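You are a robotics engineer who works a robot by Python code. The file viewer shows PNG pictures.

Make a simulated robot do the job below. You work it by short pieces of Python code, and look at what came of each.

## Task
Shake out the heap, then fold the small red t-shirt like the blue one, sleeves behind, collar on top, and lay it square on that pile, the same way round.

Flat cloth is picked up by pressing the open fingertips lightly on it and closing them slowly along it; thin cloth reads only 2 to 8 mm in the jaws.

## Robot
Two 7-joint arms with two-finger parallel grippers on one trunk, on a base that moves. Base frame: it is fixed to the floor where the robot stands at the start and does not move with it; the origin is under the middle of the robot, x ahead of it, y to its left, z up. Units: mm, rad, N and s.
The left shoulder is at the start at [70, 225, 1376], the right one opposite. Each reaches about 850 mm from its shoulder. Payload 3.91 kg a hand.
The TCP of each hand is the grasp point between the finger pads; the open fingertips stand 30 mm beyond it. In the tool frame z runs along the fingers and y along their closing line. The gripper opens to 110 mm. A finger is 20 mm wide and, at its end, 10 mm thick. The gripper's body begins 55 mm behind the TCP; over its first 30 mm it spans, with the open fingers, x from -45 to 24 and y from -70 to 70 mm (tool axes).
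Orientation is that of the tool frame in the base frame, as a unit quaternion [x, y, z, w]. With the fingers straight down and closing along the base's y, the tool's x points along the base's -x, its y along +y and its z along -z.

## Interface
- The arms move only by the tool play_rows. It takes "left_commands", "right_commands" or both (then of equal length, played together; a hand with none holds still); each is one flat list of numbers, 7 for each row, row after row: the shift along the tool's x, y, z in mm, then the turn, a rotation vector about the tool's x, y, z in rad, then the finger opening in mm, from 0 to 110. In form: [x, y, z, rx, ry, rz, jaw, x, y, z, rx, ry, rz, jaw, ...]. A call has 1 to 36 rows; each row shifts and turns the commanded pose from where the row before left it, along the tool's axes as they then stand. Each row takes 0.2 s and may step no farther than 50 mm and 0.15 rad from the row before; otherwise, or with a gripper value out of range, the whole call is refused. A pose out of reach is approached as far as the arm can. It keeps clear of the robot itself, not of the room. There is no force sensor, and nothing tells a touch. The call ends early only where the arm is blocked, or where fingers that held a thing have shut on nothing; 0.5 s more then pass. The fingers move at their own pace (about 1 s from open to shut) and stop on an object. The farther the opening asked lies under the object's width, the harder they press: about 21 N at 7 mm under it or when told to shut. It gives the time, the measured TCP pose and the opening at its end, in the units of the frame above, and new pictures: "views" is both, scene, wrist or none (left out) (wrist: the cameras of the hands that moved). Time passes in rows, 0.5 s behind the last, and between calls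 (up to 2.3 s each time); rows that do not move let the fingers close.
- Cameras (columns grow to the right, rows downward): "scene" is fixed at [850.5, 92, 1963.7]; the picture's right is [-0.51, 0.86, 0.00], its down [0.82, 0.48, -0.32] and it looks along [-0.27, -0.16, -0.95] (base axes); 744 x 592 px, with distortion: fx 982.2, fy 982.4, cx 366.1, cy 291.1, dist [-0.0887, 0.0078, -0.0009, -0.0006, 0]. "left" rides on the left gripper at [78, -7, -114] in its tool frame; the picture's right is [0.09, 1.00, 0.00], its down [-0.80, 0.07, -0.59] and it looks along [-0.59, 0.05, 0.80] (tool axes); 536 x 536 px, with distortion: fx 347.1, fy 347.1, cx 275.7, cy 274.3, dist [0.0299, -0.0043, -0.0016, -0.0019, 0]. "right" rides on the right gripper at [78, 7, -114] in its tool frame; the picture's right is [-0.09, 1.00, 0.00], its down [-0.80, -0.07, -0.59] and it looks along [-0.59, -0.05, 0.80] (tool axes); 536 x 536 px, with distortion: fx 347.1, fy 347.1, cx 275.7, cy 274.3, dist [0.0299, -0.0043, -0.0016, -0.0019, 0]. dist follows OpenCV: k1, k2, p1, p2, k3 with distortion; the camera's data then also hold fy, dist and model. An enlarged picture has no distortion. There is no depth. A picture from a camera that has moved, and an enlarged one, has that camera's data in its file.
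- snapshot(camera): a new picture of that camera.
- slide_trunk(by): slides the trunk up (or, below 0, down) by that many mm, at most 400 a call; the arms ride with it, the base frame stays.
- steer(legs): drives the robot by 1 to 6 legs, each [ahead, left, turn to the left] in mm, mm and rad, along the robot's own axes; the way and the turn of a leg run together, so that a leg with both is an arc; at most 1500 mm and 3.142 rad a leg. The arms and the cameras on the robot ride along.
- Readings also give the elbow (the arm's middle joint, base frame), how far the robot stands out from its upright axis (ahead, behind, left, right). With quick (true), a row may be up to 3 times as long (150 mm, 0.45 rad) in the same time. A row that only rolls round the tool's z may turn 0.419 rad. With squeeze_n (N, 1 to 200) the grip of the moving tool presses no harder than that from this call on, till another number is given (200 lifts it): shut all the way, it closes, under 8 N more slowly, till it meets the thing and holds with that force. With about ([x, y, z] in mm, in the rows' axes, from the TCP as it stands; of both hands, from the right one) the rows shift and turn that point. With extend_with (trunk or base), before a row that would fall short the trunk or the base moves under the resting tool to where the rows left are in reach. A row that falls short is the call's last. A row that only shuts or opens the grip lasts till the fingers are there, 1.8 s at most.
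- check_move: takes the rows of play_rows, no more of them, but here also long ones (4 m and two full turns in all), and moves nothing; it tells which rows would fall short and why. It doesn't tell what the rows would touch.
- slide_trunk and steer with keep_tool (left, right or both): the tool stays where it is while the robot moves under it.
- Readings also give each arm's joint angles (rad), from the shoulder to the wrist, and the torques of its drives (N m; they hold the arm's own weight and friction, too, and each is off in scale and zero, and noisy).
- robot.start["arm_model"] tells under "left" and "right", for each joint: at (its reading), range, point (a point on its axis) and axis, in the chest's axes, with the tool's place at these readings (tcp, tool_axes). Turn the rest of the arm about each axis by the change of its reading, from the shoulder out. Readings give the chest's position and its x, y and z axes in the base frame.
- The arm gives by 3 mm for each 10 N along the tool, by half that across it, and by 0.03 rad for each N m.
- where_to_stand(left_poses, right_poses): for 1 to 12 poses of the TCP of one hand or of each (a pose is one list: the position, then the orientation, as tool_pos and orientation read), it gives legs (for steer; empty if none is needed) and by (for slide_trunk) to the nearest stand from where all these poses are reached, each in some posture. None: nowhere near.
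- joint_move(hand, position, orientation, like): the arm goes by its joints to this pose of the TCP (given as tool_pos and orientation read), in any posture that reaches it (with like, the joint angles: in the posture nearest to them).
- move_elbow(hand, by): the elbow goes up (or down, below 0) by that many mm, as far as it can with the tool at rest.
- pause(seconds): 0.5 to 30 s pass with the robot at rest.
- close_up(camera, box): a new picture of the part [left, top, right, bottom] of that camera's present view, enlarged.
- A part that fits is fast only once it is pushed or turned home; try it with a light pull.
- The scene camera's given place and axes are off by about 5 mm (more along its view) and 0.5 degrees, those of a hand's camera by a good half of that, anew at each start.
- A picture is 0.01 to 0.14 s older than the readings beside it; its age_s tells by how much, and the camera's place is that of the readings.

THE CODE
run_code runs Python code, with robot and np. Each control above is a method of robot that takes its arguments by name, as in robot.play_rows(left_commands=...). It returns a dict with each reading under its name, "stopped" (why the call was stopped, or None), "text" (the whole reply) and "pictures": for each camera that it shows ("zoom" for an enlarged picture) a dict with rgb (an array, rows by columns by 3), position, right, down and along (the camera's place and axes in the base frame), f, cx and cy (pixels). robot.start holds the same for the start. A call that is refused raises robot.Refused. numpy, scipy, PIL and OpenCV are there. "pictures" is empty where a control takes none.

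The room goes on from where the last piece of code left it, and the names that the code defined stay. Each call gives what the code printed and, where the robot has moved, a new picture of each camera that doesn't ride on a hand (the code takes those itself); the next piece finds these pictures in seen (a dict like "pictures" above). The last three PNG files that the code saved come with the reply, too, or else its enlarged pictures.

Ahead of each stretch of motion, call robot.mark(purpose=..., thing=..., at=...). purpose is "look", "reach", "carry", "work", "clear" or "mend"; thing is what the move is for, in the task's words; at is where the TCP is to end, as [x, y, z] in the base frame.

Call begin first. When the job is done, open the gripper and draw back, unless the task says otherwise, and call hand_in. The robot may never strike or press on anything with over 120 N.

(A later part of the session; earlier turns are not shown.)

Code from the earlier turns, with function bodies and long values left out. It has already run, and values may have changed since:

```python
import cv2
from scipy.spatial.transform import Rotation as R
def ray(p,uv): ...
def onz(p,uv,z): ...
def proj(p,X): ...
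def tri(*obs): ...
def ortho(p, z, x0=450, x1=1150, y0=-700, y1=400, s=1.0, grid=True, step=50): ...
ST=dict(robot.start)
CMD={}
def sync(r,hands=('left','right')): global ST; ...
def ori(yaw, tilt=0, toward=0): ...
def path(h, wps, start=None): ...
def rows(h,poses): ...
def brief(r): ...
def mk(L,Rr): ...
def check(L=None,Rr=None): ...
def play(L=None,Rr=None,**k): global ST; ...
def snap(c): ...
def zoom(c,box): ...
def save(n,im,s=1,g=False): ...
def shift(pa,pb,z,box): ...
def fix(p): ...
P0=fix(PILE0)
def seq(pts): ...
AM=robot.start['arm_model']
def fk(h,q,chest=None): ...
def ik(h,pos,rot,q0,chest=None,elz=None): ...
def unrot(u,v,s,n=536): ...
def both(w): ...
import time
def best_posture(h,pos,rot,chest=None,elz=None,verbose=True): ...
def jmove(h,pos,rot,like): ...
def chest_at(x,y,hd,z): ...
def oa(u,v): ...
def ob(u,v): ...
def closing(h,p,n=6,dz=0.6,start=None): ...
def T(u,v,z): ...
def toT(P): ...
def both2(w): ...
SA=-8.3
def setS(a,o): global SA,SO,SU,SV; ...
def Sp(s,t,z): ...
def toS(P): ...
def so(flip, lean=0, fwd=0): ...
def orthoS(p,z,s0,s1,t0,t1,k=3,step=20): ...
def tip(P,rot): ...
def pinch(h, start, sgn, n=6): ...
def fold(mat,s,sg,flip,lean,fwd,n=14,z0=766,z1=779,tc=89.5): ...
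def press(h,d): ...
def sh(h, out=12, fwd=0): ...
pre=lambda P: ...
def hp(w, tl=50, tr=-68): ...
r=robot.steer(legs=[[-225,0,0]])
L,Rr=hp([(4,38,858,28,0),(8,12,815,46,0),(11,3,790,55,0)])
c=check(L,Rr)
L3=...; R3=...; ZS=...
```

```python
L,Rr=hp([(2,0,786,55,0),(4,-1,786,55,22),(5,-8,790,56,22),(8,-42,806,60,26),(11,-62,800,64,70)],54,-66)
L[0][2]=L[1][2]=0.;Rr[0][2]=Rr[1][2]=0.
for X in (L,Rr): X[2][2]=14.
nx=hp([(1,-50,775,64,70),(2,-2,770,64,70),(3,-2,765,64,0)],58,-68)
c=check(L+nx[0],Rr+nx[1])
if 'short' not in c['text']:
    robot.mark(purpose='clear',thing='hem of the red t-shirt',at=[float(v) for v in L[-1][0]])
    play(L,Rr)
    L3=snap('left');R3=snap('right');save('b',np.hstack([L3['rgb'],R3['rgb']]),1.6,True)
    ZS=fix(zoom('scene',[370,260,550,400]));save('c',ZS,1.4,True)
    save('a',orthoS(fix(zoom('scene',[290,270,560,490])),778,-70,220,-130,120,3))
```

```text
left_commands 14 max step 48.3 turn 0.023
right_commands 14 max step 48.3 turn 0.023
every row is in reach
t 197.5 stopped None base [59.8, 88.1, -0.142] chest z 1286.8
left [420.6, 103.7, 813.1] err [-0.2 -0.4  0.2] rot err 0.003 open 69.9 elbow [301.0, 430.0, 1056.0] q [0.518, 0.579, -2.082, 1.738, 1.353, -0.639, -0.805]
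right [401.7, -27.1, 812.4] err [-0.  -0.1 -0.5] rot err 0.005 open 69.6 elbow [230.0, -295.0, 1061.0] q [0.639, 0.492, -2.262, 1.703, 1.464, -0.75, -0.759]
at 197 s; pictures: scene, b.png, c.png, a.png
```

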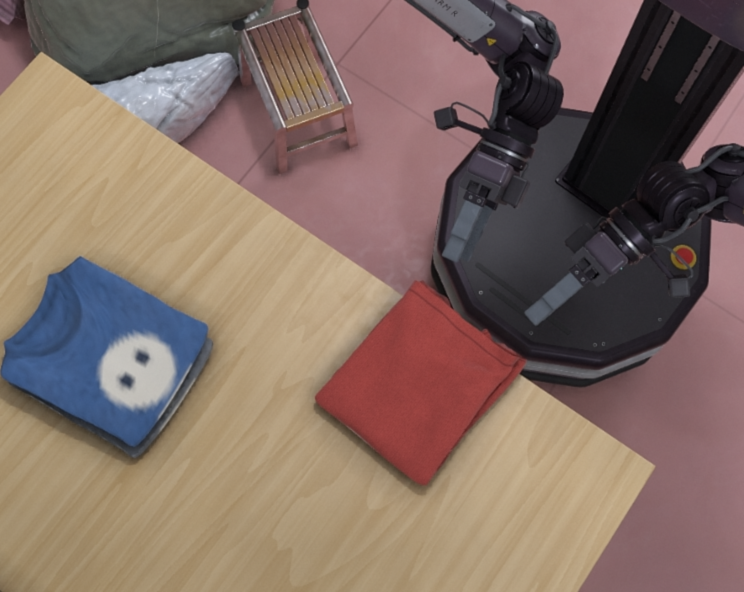

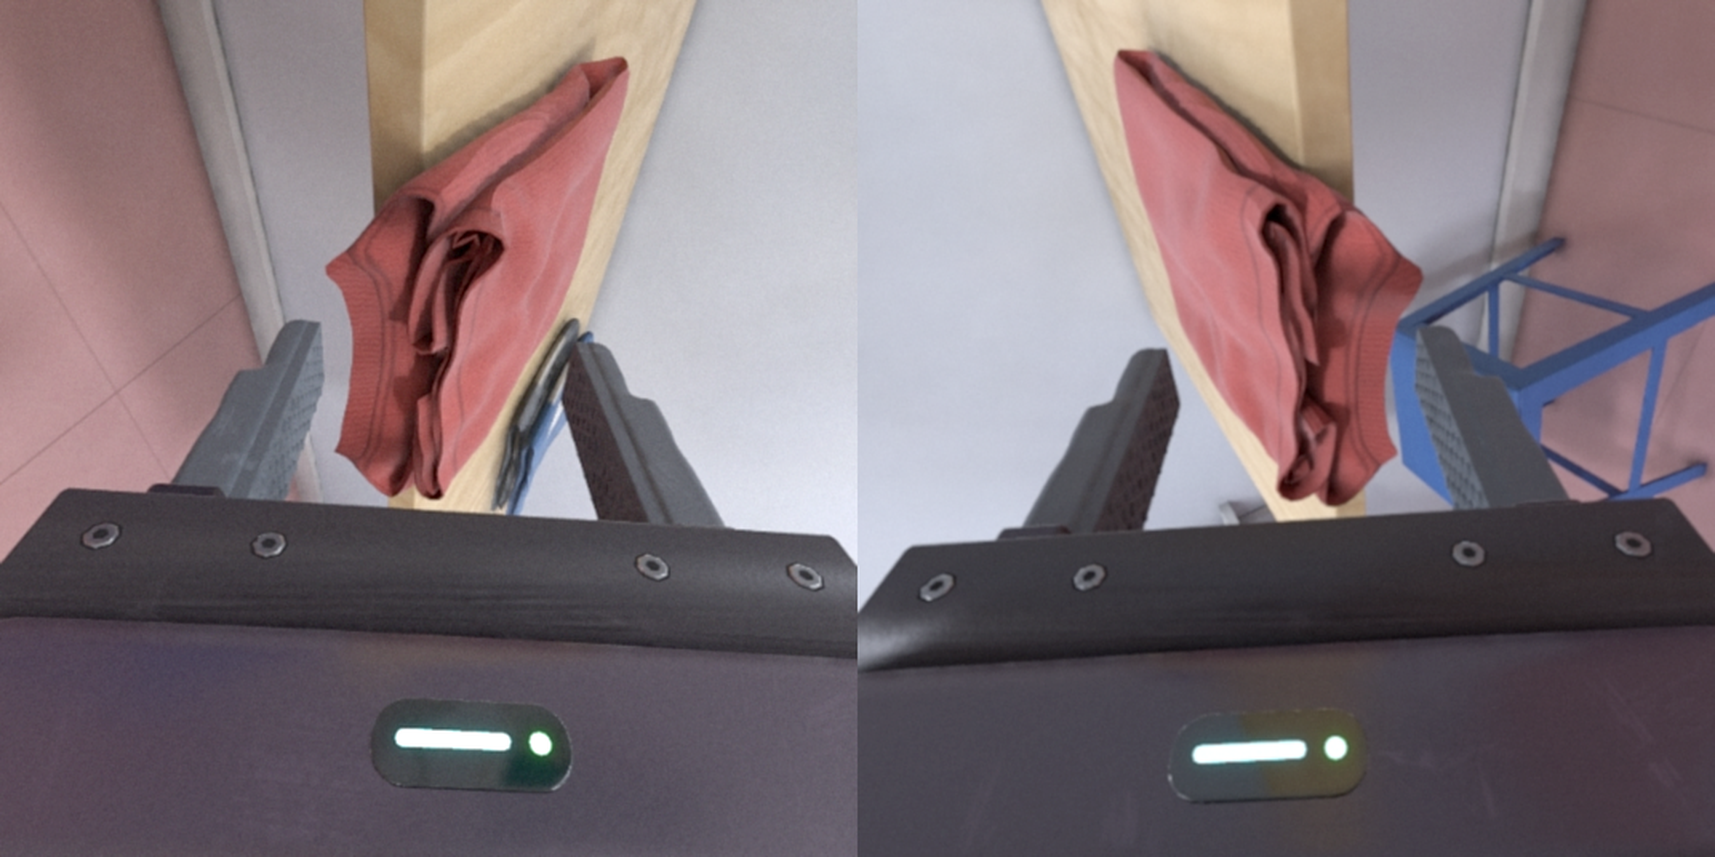

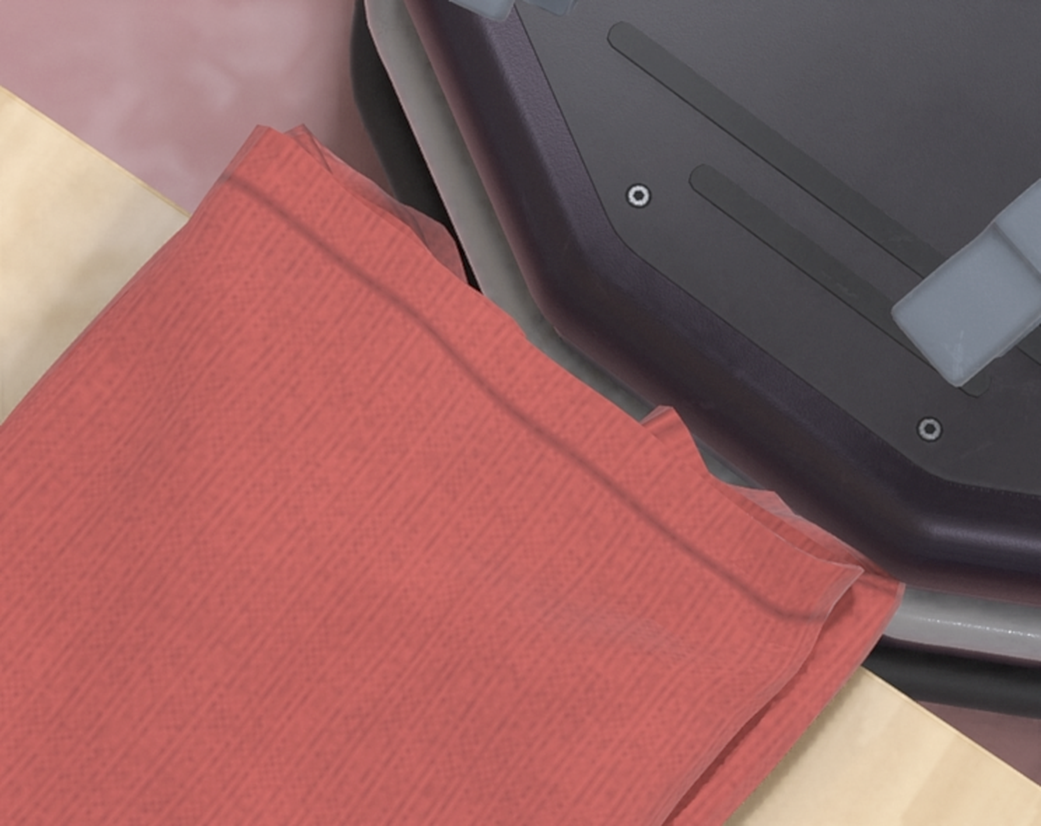

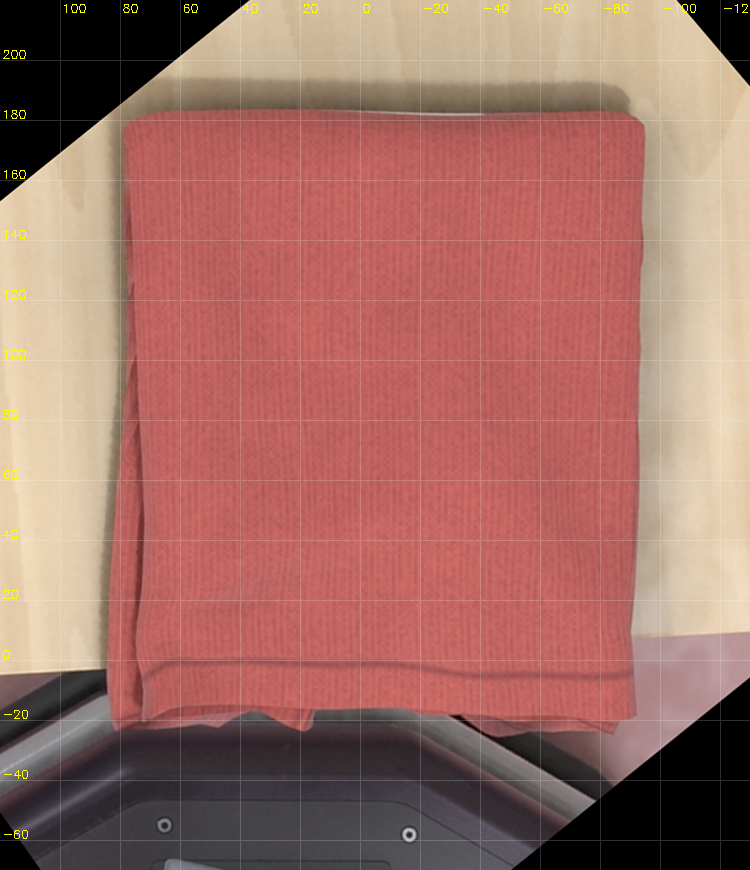

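```python
def tw(a,b): 
    X,e=tri((L3,np.array(a)/1.6),(R3,(np.array(b)-[857.6,0])/1.6));return toS(X).round(1),np.round(e,1)
for n,a_,b_ in [('L collar tip',(327,267),(1397,455)),('R collar tip',(336,450),(1421,272)),('L collar seam',(352,250),(1378,470)),('R collar seam',(358,465),(1400,255)),('L shoulder corner',(425,198),(1335,504)),('R shoulder corner',(397,495),(1345,210)),('L hem corner',(490,232),(1290,497)),('R hem corner',(432,498),(1277,203))]:
    print(n,tw(a_,b_))
print('edge top',toS(onz(L3,np.array([(424,10),(422,150)])/1.6,763)).round(1),toS(onz(R3,np.array([(1290-857.6,10),(1300-857.6,160)])/1.6,763)).round(1))
ZA=zoom('left',[180,90,350,260]);ZB=zoom('right',[210,90,380,260]);save('a',np.hstack([np.rot90(ZA['rgb'],1),np.rot90(ZB['rgb'],-1)]),1.5,True)
```

```text
L collar tip (array([-30.9,  46.6, 738.2]), array([0.8, 0.8]))
R collar tip (array([-32. , -57.4, 735. ]), array([0.3, 0.3]))
L collar seam (array([-28.5,  55.3, 747.6]), array([0.9, 0.9]))
R collar seam (array([-29.4, -66.2, 744.6]), array([1., 1.]))
L shoulder corner (array([-21.6,  77.8, 770.7]), array([0.4, 0.4]))
R shoulder corner (array([-23.6, -85.8, 763.9]), array([1.9, 1.9]))
L hem corner (array([-11.5,  68.6, 791.3]), array([1.2, 1.2]))
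R hem corner (array([-12.8, -89. , 781.4]), array([0.6, 0.6]))
edge top [[-14.4 122.8 763. ]
 [-11.2  87.  763. ]] [[   3.6 -133.1  763. ]
 [   5.1  -91.7  763. ]]
at 197 s; pictures: a.png
```

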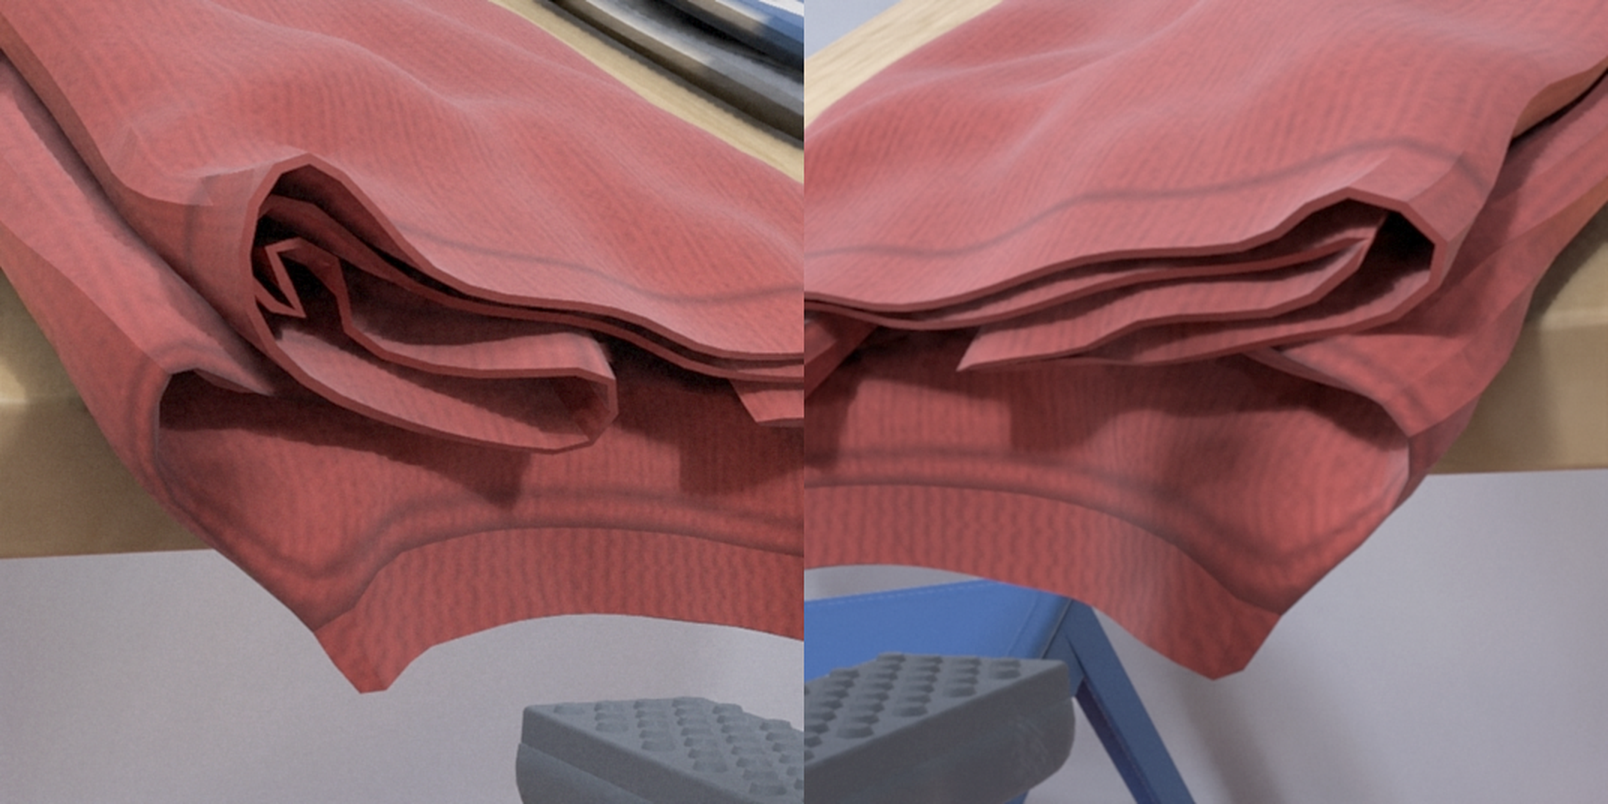

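```python
def scoop(h,t,w,f=64):
    q=sh(h,12,f);n=np.array([np.cos(np.radians(f)),np.sin(np.radians(f))])
    return path(h,[(i,tip(Sp(s+n[0]*j/2,t,z+n[1]*j/2),q),q,j) for i,s,z,j in w])
def W(e): return [(4,-56,724,84),(8,e-7,724,84),(13,e-6,774.5,42),(16,e+7,774.5,34)]
L=scoop('left',58,W(-5));Rr=scoop('right',-70,W(2))
lift=hp([(1,30,860,45,0),(2,110,1000,10,0)],58,-70)
c=check(L+lift[0],Rr+lift[1])
if 'short' not in c['text']:
    robot.mark(purpose='reach',thing='collar end of the folded red t-shirt',at=[float(v) for v in L[-1][0]])
    play(L,Rr)
    ZA=zoom('left',[160,90,400,330]);ZB=zoom('right',[160,90,400,330]);save('a',np.hstack([np.rot90(ZA['rgb'],1),np.rot90(ZB['rgb'],-1)]),1.5,True)
    save('b',orthoS(fix(zoom('scene',[290,270,560,490])),778,-70,220,-130,120,3))
```

```text
left_commands 18 max step 176.3 turn 0.611
right_commands 18 max step 176.3 turn 0.611
every row is in reach
t 201.0 stopped None base [59.8, 88.1, -0.142] chest z 1287.3
left [492.7, 97.9, 802.4] err [ 0.6  0.1 -0.2] rot err 0.004 open 34.0 elbow [303.0, 438.0, 1062.0] q [0.517, 0.613, -1.862, 1.642, 1.049, -0.607, -0.656]
right [478.5, -42.2, 802.9] err [-0.3  0.   0.3] rot err 0.002 open 34.0 elbow [224.0, -313.0, 1072.0] q [0.635, 0.574, -2.007, 1.62, 1.087, -0.686, -0.572]
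at 201 s; pictures: scene, a.png, b.png
```

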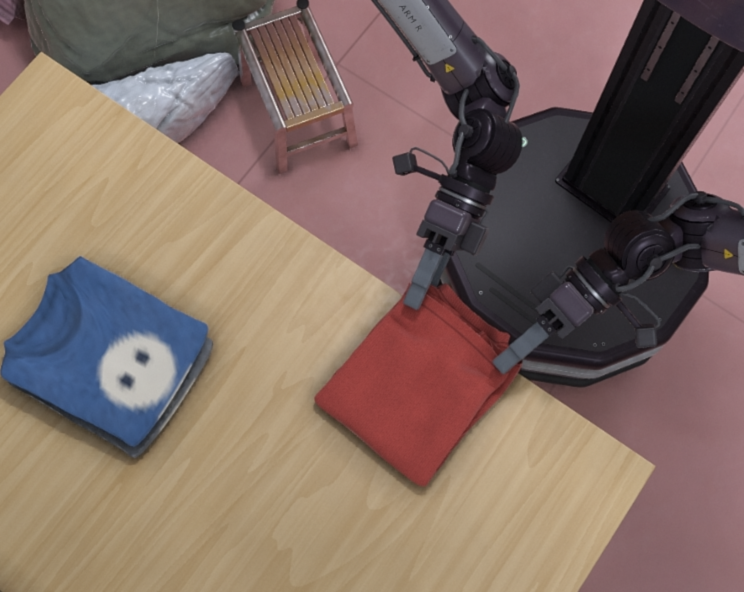

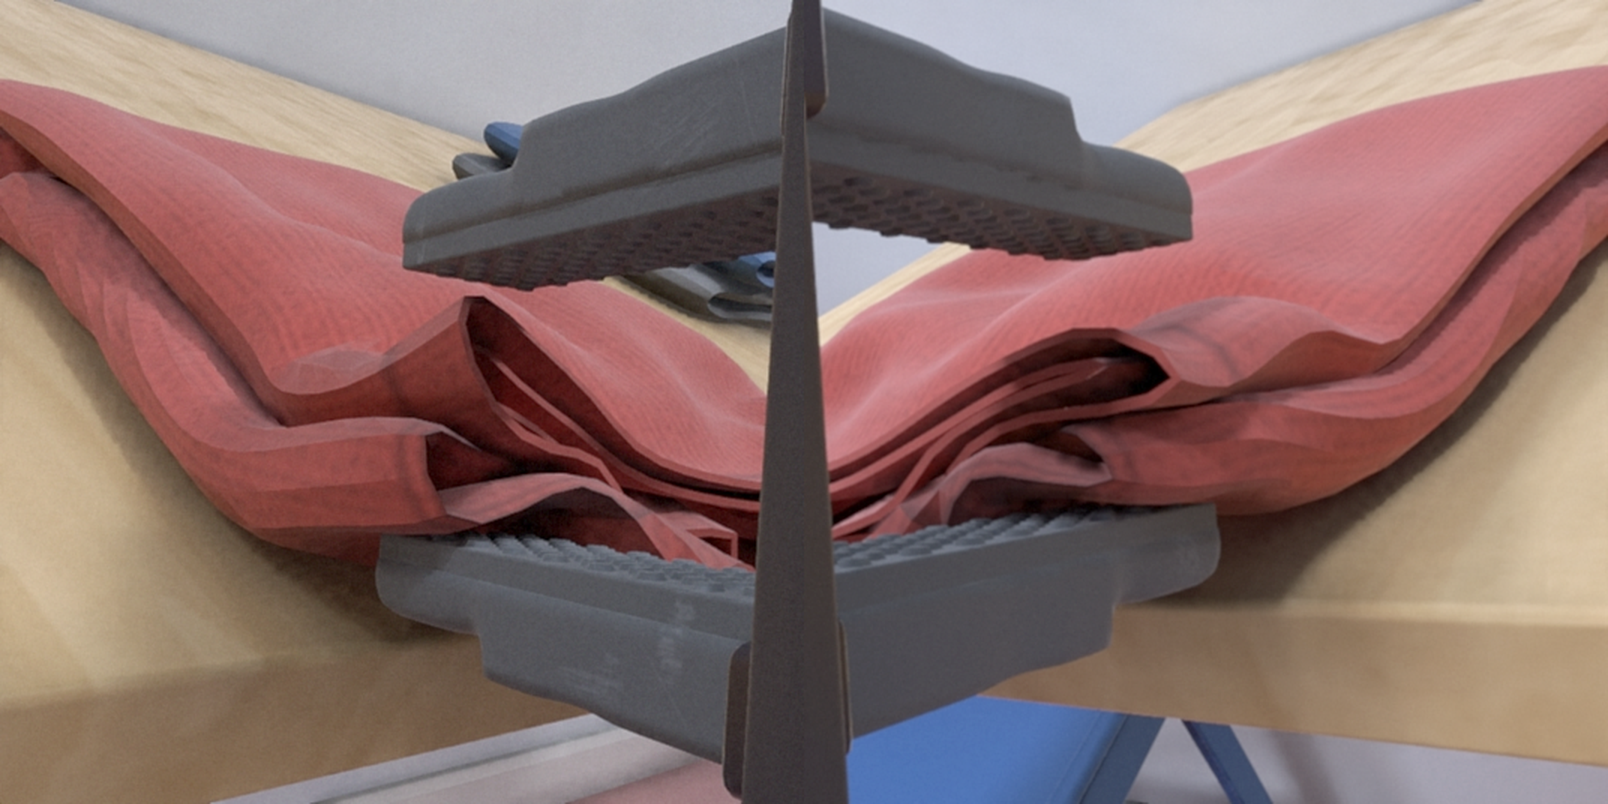

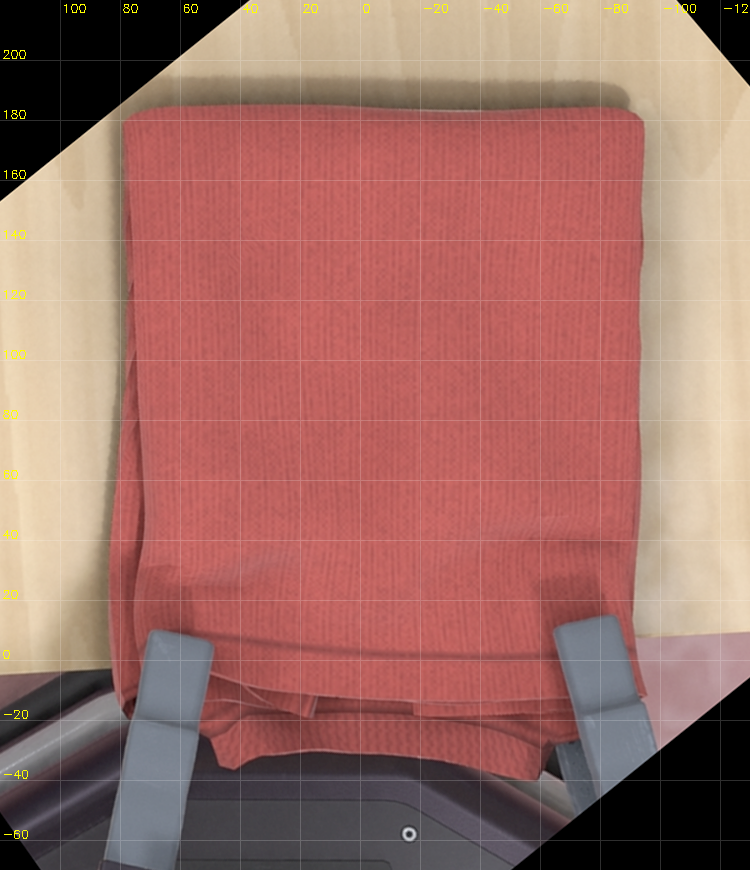

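```python
L=scoop('left',58,[(3,12,774.5,34),(6,12,774.5,13)]);Rr=scoop('right',-70,[(3,14,774.5,34),(6,14,774.5,13)])
for X,h,t,s in((L,'left',58,12),(Rr,'right',-70,14)):
    q=sh(h,12,64);X.append([tip(Sp(s+0.44*5,t,774.5+0.9*5),q),q,0.])
play(L,Rr)
ZA=zoom('left',[160,90,400,330]);ZB=zoom('right',[160,90,400,330]);save('a',np.hstack([np.rot90(ZA['rgb'],1),np.rot90(ZB['rgb'],-1)]),1.5,True)
save('b',orthoS(fix(zoom('scene',[290,270,560,490])),778,-70,220,-130,120,3))
```

```text
t 203.3 stopped None base [59.8, 88.1, -0.142] chest z 1287.3
left [496.1, 97.7, 791.8] err [-0.7  0.6 -0.1] rot err 0.007 open 8.5 elbow [302.0, 434.0, 1059.0] q [0.508, 0.599, -1.85, 1.597, 1.025, -0.593, -0.627]
right [478.2, -42.1, 792.1] err [-0.3  0.1  0.2] rot err 0.004 open 7.8 elbow [222.0, -309.0, 1068.0] q [0.62, 0.56, -2.0, 1.58, 1.072, -0.672, -0.55]
at 203 s; pictures: scene, a.png, b.png
```

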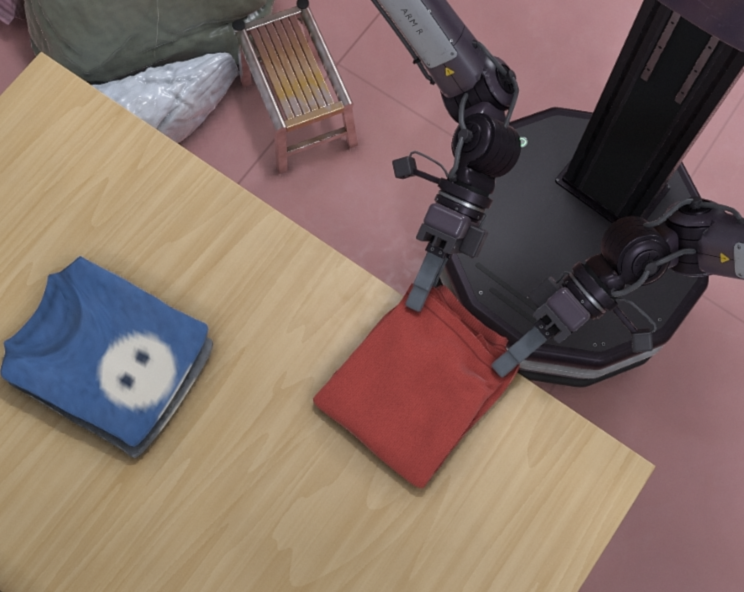

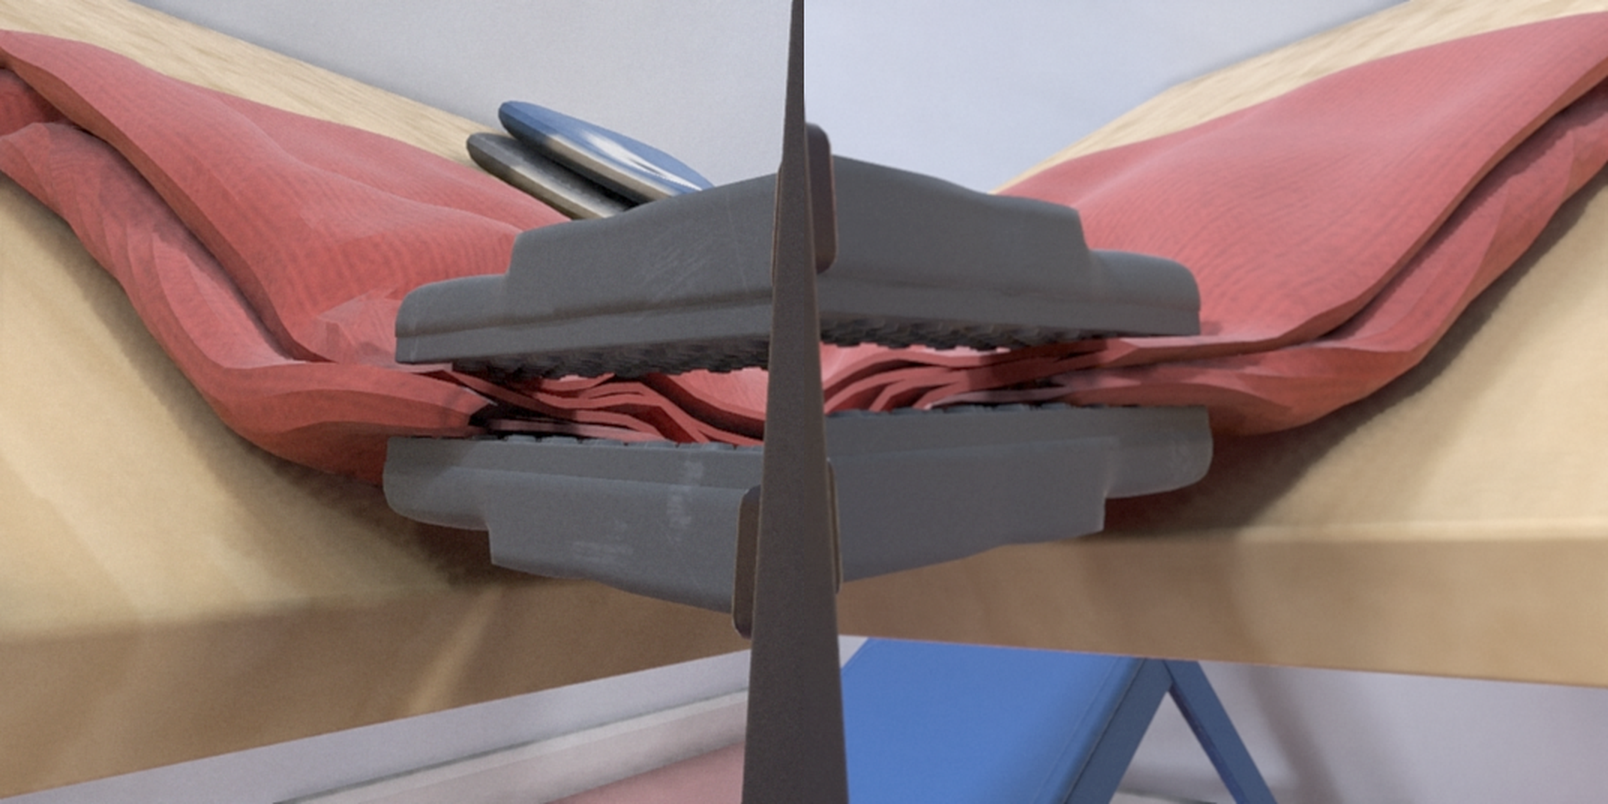

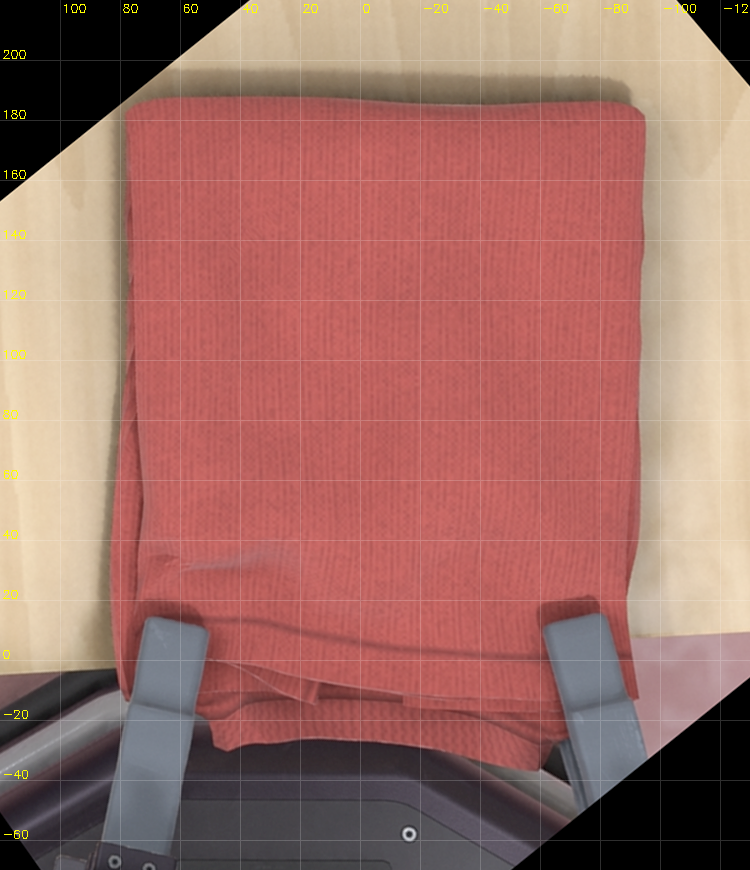

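```python
def mask_rect(p,z,col,box=(620,880,-500,-200)):
    k=2;im=ortho(p,z,*box,s=k,grid=False).astype(int)
    m=((im[...,2]>im[...,0]+30) if col=='blue' else (im[...,0]>im[...,1]*1.7)).astype(np.uint8)
    m=cv2.morphologyEx(m,cv2.MORPH_OPEN,np.ones((3,3)))
    c=max(cv2.findContours(m,cv2.RETR_EXTERNAL,cv2.CHAIN_APPROX_NONE)[0],key=cv2.contourArea)
    xy=np.stack([box[1]-c[:,0,1]/k,box[3]-c[:,0,0]/k],1).astype(np.float32)
    return cv2.minAreaRect(xy),xy
rc,BXY=mask_rect(P0,800,'blue');print(rc)
for y in(-260,-300,-340,-380,-420):
    s_=BXY[abs(BXY[:,1]-y)<1];print(y,s_[:,0].min().round(1),s_[:,0].max().round(1))
for x in(675,700,750,800,820):
    s_=BXY[abs(BXY[:,0]-x)<1];print(x,s_[:,1].min().round(1),s_[:,1].max().round(1))
def ph(h,psi,fwd): return R.from_euler('z',psi-SA,degrees=True)*sh(h,12,fwd)
PSI=-88
print(ph('left',PSI,-40).apply([0,0,1]))
def segd(a,b,c,d):
    t=np.linspace(0,1,12)[:,None];A=a+t*(b-a);B=c+t*(d-c);return np.linalg.norm(A[:,None]-B[None],axis=2).min()
def evalstand(bx,by,hd,z,poses):
    ch=chest_at(bx,by,hd,z);out=[]
    for pl_,pr_ in poses:
        pts={};mg=[]
        for h,(P,q) in(('left',pl_),('right',pr_)):
            rg=np.array(AM[h]['range']);best=(-1,None)
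            for seed,ez in(([1.3,0.4,-1.8,1.2,-1.0,0,0.3],z-80),([1.6,0.4,-2.0,1.2,-1.0,0.5,0.5],z+20)):
                qq,e,el=ik(h,P,q,np.array(seed),ch,ez)
                m=np.minimum(qq-rg[:,0],rg[:,1]-qq).min() if e<1.5 else -1
                if m>best[0]:best=(m,qq)
            mg.append(round(float(best[0]),2))
            if best[1] is not None: pts[h]=fk(h,best[1],ch)[2]
        d=min(segd(pts['left'][i],pts['left'][i+1],pts['right'][j],pts['right'][j+1]) for i in(2,3,4,5) for j in(2,3,4,5)) if len(pts)==2 else -1
        out.append((mg,int(d)))
    return out
def pp(y,z,f): return [(tip([x,y,z],ph(h,PSI,f)),ph(h,PSI,f)) for h,x in(('left',814),('right',686))]
poses=[pp(-255,1000,-15),pp(-420,820,-40)]
t0=time.time()
for bx,by,hd in[(340,-150,-45),(370,-150,-55),(340,-230,-40),(370,-220,-50),(370,-100,-60)]:
    print(bx,by,hd,evalstand(bx,by,hd,1287,poses))
print(time.time()-t0)
```

```text
((749.6277465820312, -343.34417724609375), (180.44789123535156, 221.10887145996094), 2.0558888912200928)
-260 658.0 829.0
-300 661.0 832.0
-340 660.5 836.0
-380 661.0 839.0
-420 663.5 842.5
675 -439.0 -237.5
700 -452.0 -234.5
750 -441.5 -234.0
800 -450.0 -232.0
820 -440.5 -234.5
[-0.22972779  0.62110213 -0.74930453]
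340 -150 -45 [([0.02, 0.33], 196), ([-1.0, 0.56], -1)]
370 -150 -55 [([0.02, 0.28], 196), ([-1.0, 0.51], -1)]
340 -230 -40 [([0.02, 0.22], 196), ([-1.0, 0.53], -1)]
370 -220 -50 [([0.02, 0.18], 196), ([-1.0, 0.5], -1)]
370 -100 -60 [([0.02, 0.3], 196), ([-1.0, 0.33], -1)]
1.0668714046478271
at 203 s; pictures: none, as the robot has not moved
```

```python
for f in(-15,-30):
  poses=[pp(-255,1000,-5),pp(-340,915,f*0.7),pp(-420,820,f)]
  print('lean',f)
  for bx,by,hd,z in[(370,-150,-55,1287),(370,-150,-55,1376),(370,-220,-50,1287),(370,-220,-50,1376),(380,-260,-40,1330),(380,-260,-55,1376),(380,-260,-25,1330),(380,-300,-35,1376),(380,-220,-65,1376)]:
    print(bx,by,hd,z,evalstand(bx,by,hd,z,poses))
```

```text
lean -15
370 -150 -55 1287 [([0.02, 0.15], 196), ([0.15, 0.36], 196), ([0.02, 0.52], 196)]
370 -150 -55 1376 [([0.22, 0.13], 196), ([0.14, 0.38], 196), ([0.16, 0.24], 196)]
370 -220 -50 1287 [([0.02, 0.03], 196), ([0.14, 0.28], 196), ([0.06, 0.53], 196)]
370 -220 -50 1376 [([0.2, 0.05], 196), ([0.14, 0.31], 196), ([0.32, 0.24], 196)]
380 -260 -40 1330 [([0.03, 0.03], 196), ([0.31, 0.36], 196), ([0.19, 0.44], 196)]
380 -260 -55 1376 [([0.18, -1.0], -1), ([0.07, 0.14], 196), ([0.42, 0.16], 196)]
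380 -260 -25 1330 [([0.02, -1.0], -1), ([0.31, 0.3], 191), ([0.21, 0.44], 193)]
380 -300 -35 1376 [([0.18, 0.02], 196), ([0.17, 0.34], 196), ([0.29, 0.22], 196)]
380 -220 -65 1376 [([0.19, -1.0], -1), ([0.07, 0.07], 196), ([0.42, 0.02], 196)]
lean -30
370 -150 -55 1287 [([0.02, 0.15], 196), ([0.03, 0.44], 196), ([-1.0, 0.54], -1)]
370 -150 -55 1376 [([0.22, 0.13], 196), ([0.04, 0.44], 196), ([-1.0, 0.02], -1)]
370 -220 -50 1287 [([0.02, 0.03], 196), ([0.02, 0.39], 196), ([0.02, 0.58], 189)]
370 -220 -50 1376 [([0.2, 0.05], 196), ([0.08, 0.41], 196), ([-1.0, 0.11], -1)]
380 -260 -40 1330 [([0.03, 0.03], 196), ([0.2, 0.56], 196), ([0.05, 0.38], 190)]
380 -260 -55 1376 [([0.18, -1.0], -1), ([0.06, 0.24], 196), ([0.09, 0.07], 196)]
380 -260 -25 1330 [([0.02, -1.0], -1), ([0.21, 0.48], 189), ([-1.0, 0.39], -1)]
380 -300 -35 1376 [([0.18, 0.02], 196), ([0.11, 0.48], 196), ([-1.0, 0.11], -1)]
380 -220 -65 1376 [([0.19, -1.0], -1), ([0.02, 0.14], 196), ([0.15, 0.02], 196)]
at 203 s; pictures: none, as the robot has not moved
```

```python
res=[]
poses=[pp(-250,1000,-10),pp(-340,915,-18),pp(-420,822,-24)]
for bx in(340,380):
  for by in(-170,-210,-250):
    for hd in(-35,-43,-51):
      for z in(1335,1376):
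        o=evalstand(bx,by,hd,z,poses);res.append((min(min(m) for m,d in o),bx,by,hd,z,[m for m,d in o]))
for x in sorted(res,reverse=True)[:8]:print(x)
```

```text
(0.03, 380, -210, -51, 1376, [[0.14, 0.14], [0.12, 0.41], [0.03, 0.2]])
(0.02, 380, -170, -51, 1335, [[0.02, 0.21], [0.28, 0.48], [0.16, 0.45]])
(0.02, 380, -210, -43, 1335, [[0.02, 0.17], [0.27, 0.51], [0.13, 0.44]])
(0.02, 380, -210, -51, 1335, [[0.02, 0.09], [0.26, 0.46], [0.14, 0.42]])
(0.02, 380, -250, -35, 1335, [[0.02, 0.02], [0.25, 0.53], [0.1, 0.41]])
(0.02, 380, -250, -43, 1376, [[0.13, 0.14], [0.13, 0.46], [0.02, 0.21]])
(0.02, 380, -250, -43, 1335, [[0.02, 0.08], [0.25, 0.51], [0.14, 0.41]])
(0.02, 380, -250, -51, 1376, [[0.12, 0.02], [0.1, 0.31], [0.21, 0.18]])
at 203 s; pictures: none, as the robot has not moved
```

```python
def carry(w,dl=6):
    # w: (row, centre xy, z, psi, fwd, jaw, share of the left hand's offset); fingertips 128 apart
    out=[]
    for h,sg in(('left',1),('right',-1)):
        wp=[]
        for i,c,z,psi,f,j,k in w:
            v=np.array([-np.sin(np.radians(psi)),np.cos(np.radians(psi)),0]);q=ph(h,psi,f)
            wp.append((i,tip(np.array([c[0],c[1],z])+sg*64*v+([0,0,dl*k] if h=='left' else 0),q),q,j))
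        out.append(path(h,wp))
    return out
C=lambda s:Sp(s,-6,0)[:2]
L,Rr=carry([(4,C(30),835,SA,50,0,.3),(9,C(85),925,SA,22,0,.8),(13,C(115),975,SA-6,5,0,1),(22,C(112),985,-62,0,0,1)])
c=check(L,Rr)
if 'short' not in c['text']:
    robot.mark(purpose='carry',thing='folded red t-shirt to the pile',at=[815,-425,850])
    play(L,Rr)
    L3=snap('left');R3=snap('right');save('b',np.hstack([L3['rgb'],R3['rgb']]),1.4,True)
    ZS=fix(zoom('scene',[310,300,560,500]));save('c',ZS,1.4,True)
```

```text
left_commands 22 max step 26.6 turn 0.098
right_commands 22 max step 26.5 turn 0.098
every row is in reach
t 209.1 stopped None base [59.8, 88.1, -0.142] chest z 1286.8
left [671.1, 42.6, 1020.5] err [-0.5 -0.   0.2] rot err 0.003 open 8.1 elbow [444.0, 208.0, 1328.0] q [1.754, -0.119, -2.3, 0.644, -1.26, 0.904, -0.143]
right [547.9, -24.3, 1014.1] err [ 0.4 -1.  -0.2] rot err 0.009 open 7.8 elbow [355.0, -299.0, 1311.0] q [1.669, 0.457, -1.73, 1.73, -1.265, -0.059, 2.206]
at 209 s; pictures: scene, b.png, c.png
```

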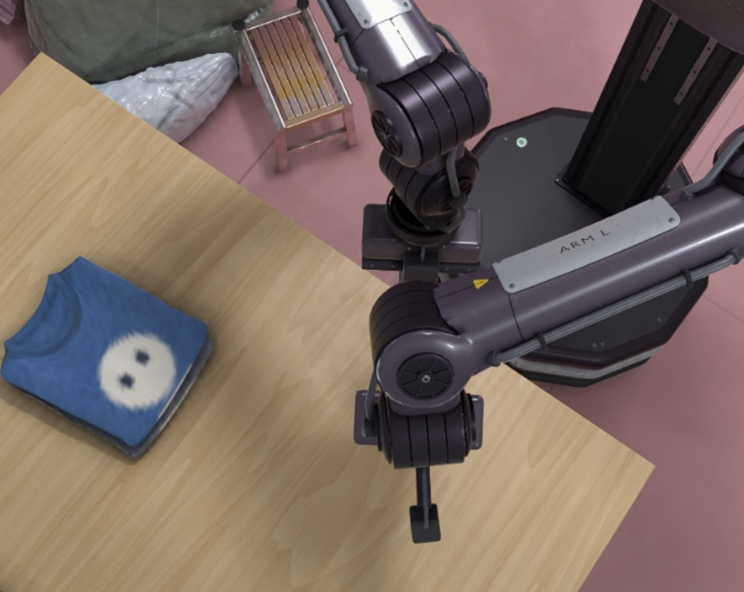

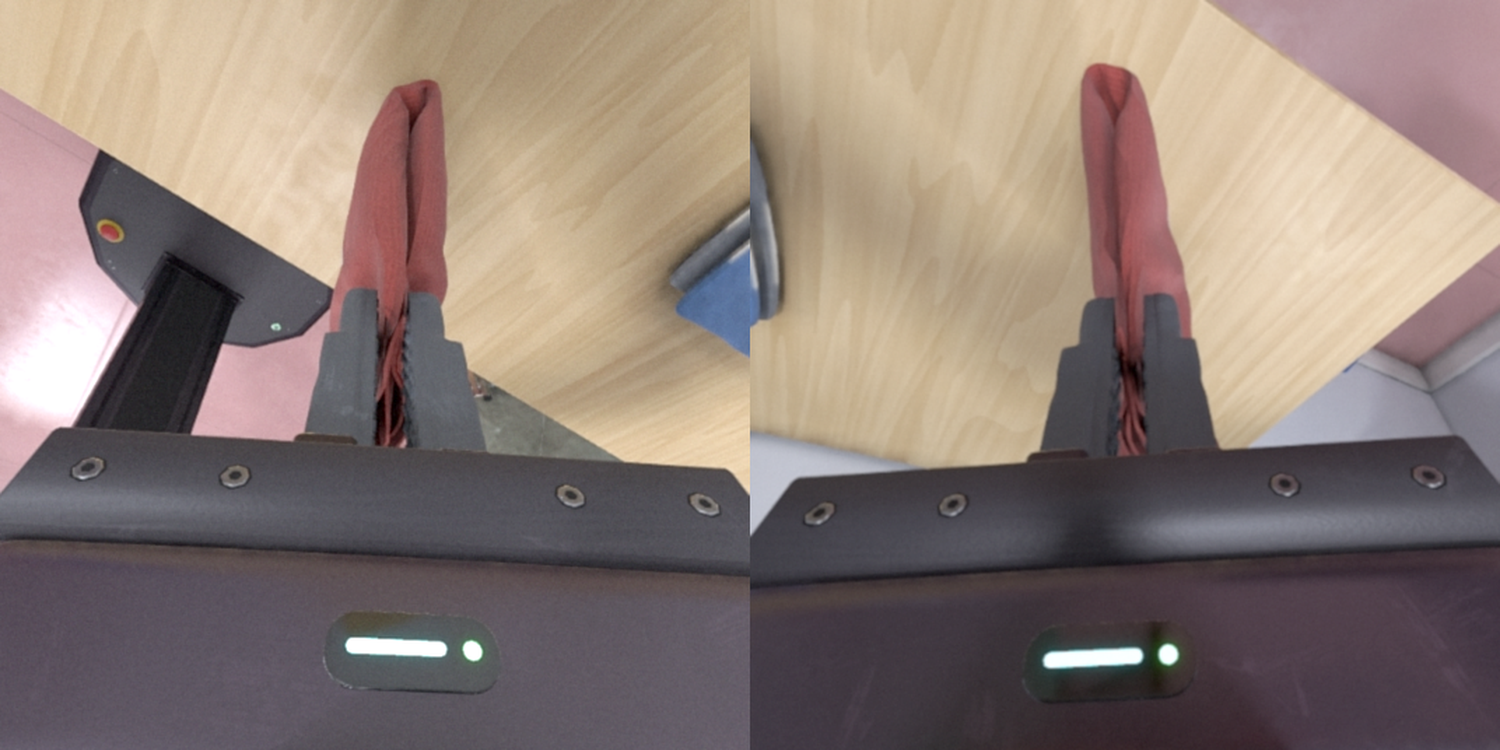

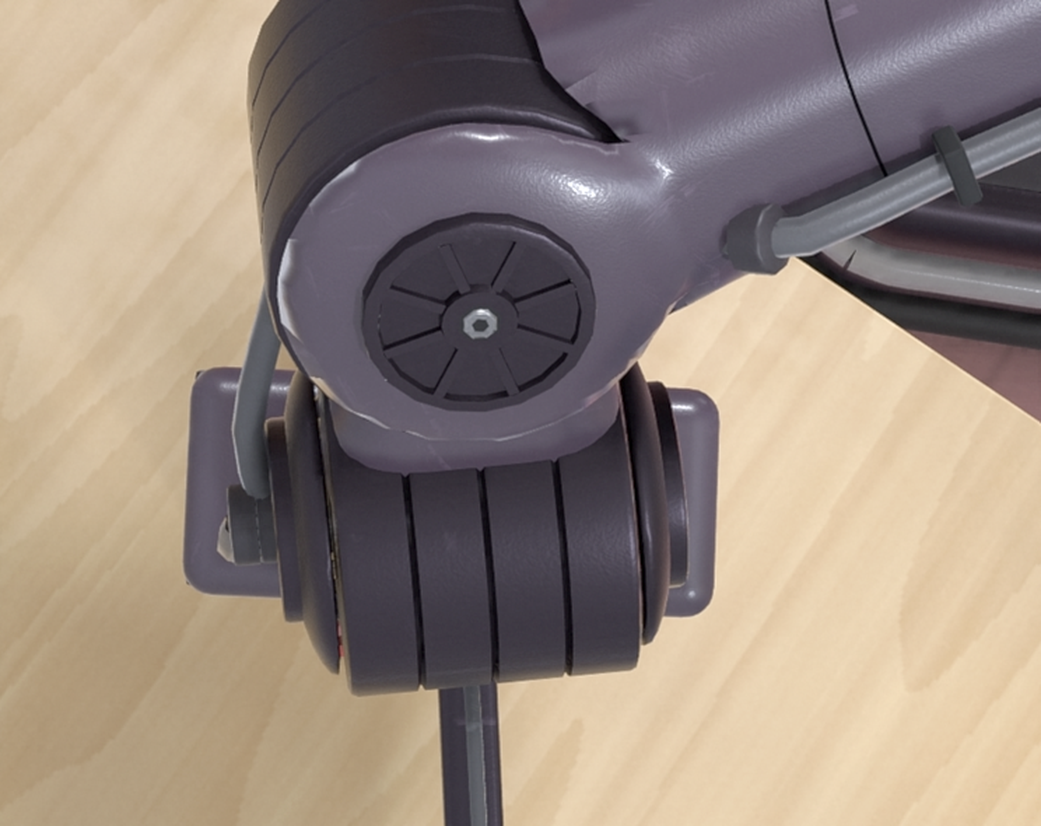

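```python
def leg(x,y,hd):
    bx,by,b=ST['robot x, y, heading'];d=np.radians(hd)-b
    v=R.from_euler('z',-(b+d/2)).apply([x-bx,y-by,0])/np.sinc(d/2/np.pi)
    return [float(v[0]),float(v[1]),float(d)]
def sync2(r):
    j={h:CMD[h][2] for h in CMD};sync(r);brief(r)
r=robot.slide_trunk(by=68);sync2(r)
r=robot.steer(legs=[leg(242,-56,-25)],keep_tool='both');sync2(r)
print(r['text'][:200] if r['stopped'] else '')
if not r['stopped']:
    r=robot.steer(legs=[leg(380,-205,-48)]);sync2(r)
L3=snap('left');R3=snap('right');save('b',np.hstack([L3['rgb'],R3['rgb']]),1.4,True)
print(np.linalg.norm(np.array(ST['left_tool_pos'])-ST['right_tool_pos']))
```

```text
t 210.8 stopped None base [59.8, 88.1, -0.142] chest z 1354.9
left [671.7, 42.1, 1087.4] err [0. 0. 0.] rot err 0.000 open 8.1 elbow [444.0, 208.0, 1396.0] q [1.756, -0.12, -2.313, 0.649, -1.246, 0.913, -0.129]
right [548.4, -24.3, 1081.5] err [0. 0. 0.] rot err 0.000 open 7.8 elbow [356.0, -298.0, 1379.0] q [1.667, 0.456, -1.728, 1.728, -1.267, -0.061, 2.206]
t 216.6 stopped None base [242.0, -58.0, -0.435] chest z 1354.8
left [670.2, 43.9, 1087.9] err [0. 0. 0.] rot err 0.000 open 8.1 elbow [607.0, 333.0, 1388.0] q [1.995, 1.288, -2.061, 2.204, -1.386, 0.244, 0.251]
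right [548.9, -22.8, 1082.7] err [0. 0. 0.] rot err 0.000 open 7.8 elbow [508.0, -334.0, 1371.0] q [1.632, -0.225, -1.641, 1.857, -1.386, -0.159, 2.721]

t 219.1 stopped None base [379.7, -204.6, -0.839] chest z 1354.8
left [812.5, -281.3, 1087.4] err [0. 0. 0.] rot err 0.000 open 8.1 elbow [868.0, 11.0, 1388.0] q [1.993, 1.285, -2.061, 2.203, -1.386, 0.246, 0.251]
right [674.9, -295.6, 1082.1] err [0. 0. 0.] rot err 0.000 open 7.8 elbow [514.0, -564.0, 1371.0] q [1.632, -0.223, -1.641, 1.857, -1.384, -0.159, 2.719]
138.44255126224743
at 220 s; pictures: scene, b.png
```

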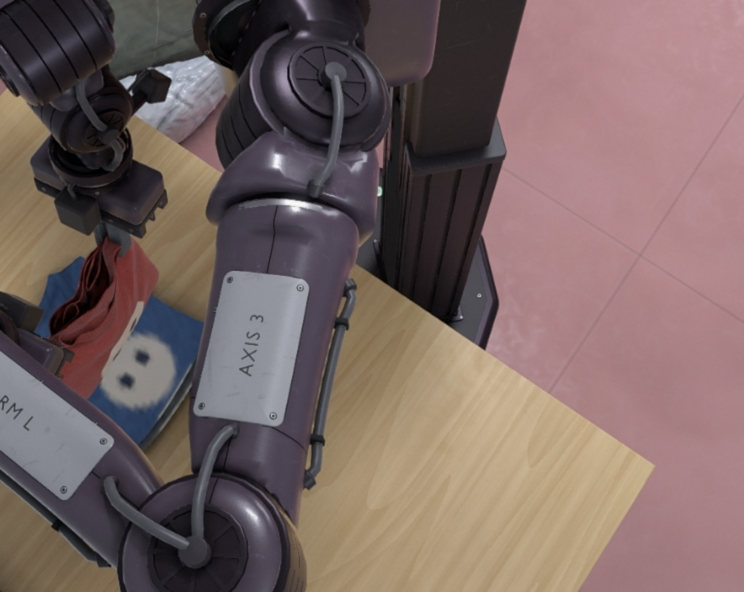

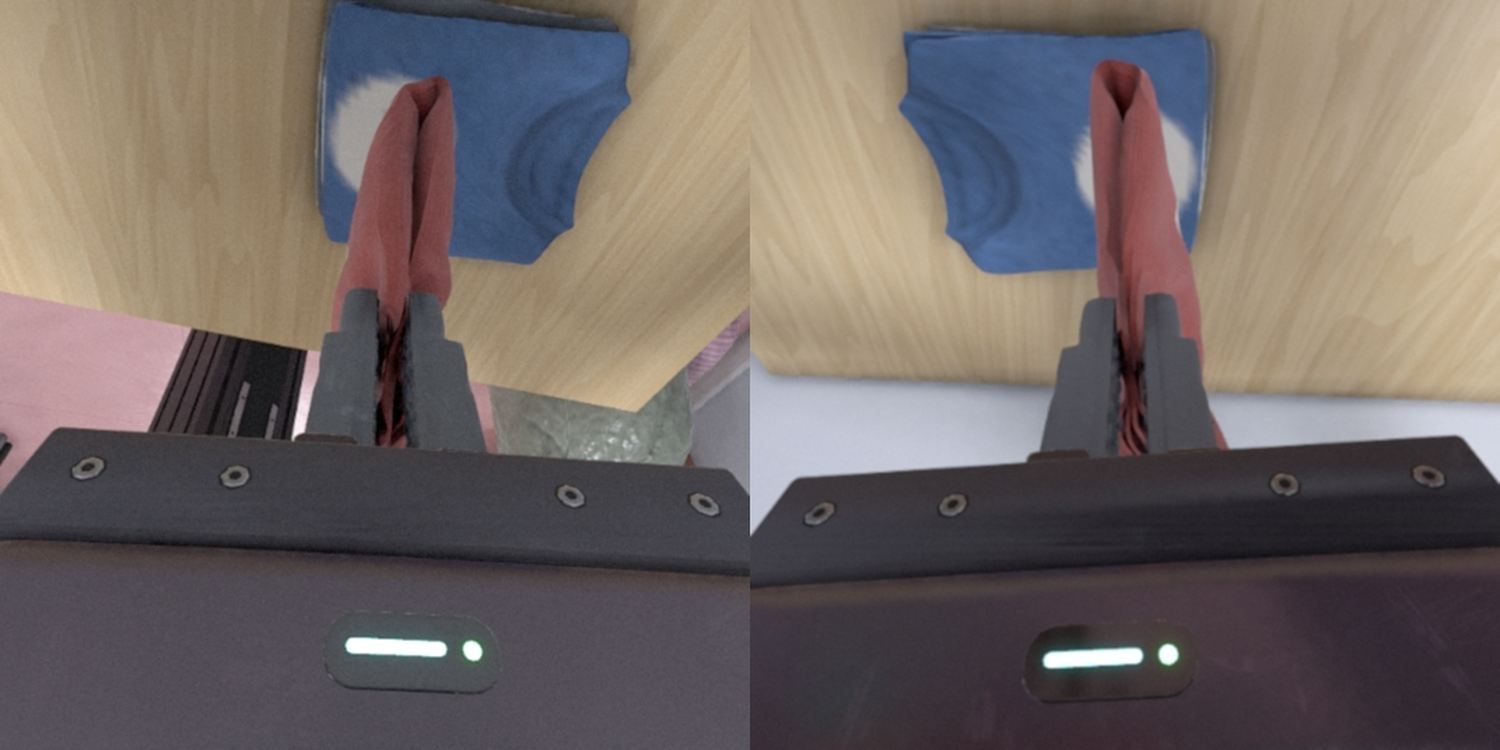

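```python
ZA=zoom('left',[210,0,470,260]);ZB=zoom('right',[90,0,350,260]);ZS=fix(zoom('scene',[20,220,230,430]))
save('a',np.hstack([ortho(ZA,800,630,870,-480,-200,s=2.6,step=20),ortho(ZB,800,630,870,-480,-200,s=2.6,step=20)]),1,True)
save('b',ZS,1.5,True)
def tw2(a,b): 
    X,e=tri((L3,np.array(a)/1.4),(R3,(np.array(b)-[750,0])/1.4));return X.round(1),np.round(e,1)
print('far collar',tw2((631,101),(946,234)),'near collar',tw2((574,226),(899,105)),'near sh',tw2((532,264),(907,36)),'far sh',tw2((629,37),(982,271)),'near fold',tw2((330,238),(1202,32)))
for h,p_,u in(('left',L3,(422,80)),('right',R3,(1115-750,63))):
    v=ray(p_,np.array(u)/1.4)[0];print(h,[(p_['position']+v*(z-p_['position'][2])/v[2]).round(1) for z in(870,880,890)])
```

```text
far collar (array([ 809.8, -453.8,  788.7]), array([0.9, 0.9])) near collar (array([ 708.8, -459.3,  785.3]), array([0.3, 0.3])) near sh (array([ 666.9, -437.3,  788.7]), array([0., 0.])) far sh (array([ 845.3, -429.9,  793.2]), array([1.2, 1.2])) near fold (array([ 662.9, -245.8,  794.2]), array([1.1, 1.1]))
left [array([ 820.5, -293.3,  870. ]), array([ 823.4, -292.3,  880. ]), array([ 826.3, -291.4,  890. ])]
right [array([ 658.8, -300.9,  870. ]), array([ 656.1, -300.8,  880. ]), array([ 653.3, -300.6,  890. ])]
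at 220 s; pictures: a.png, b.png
```

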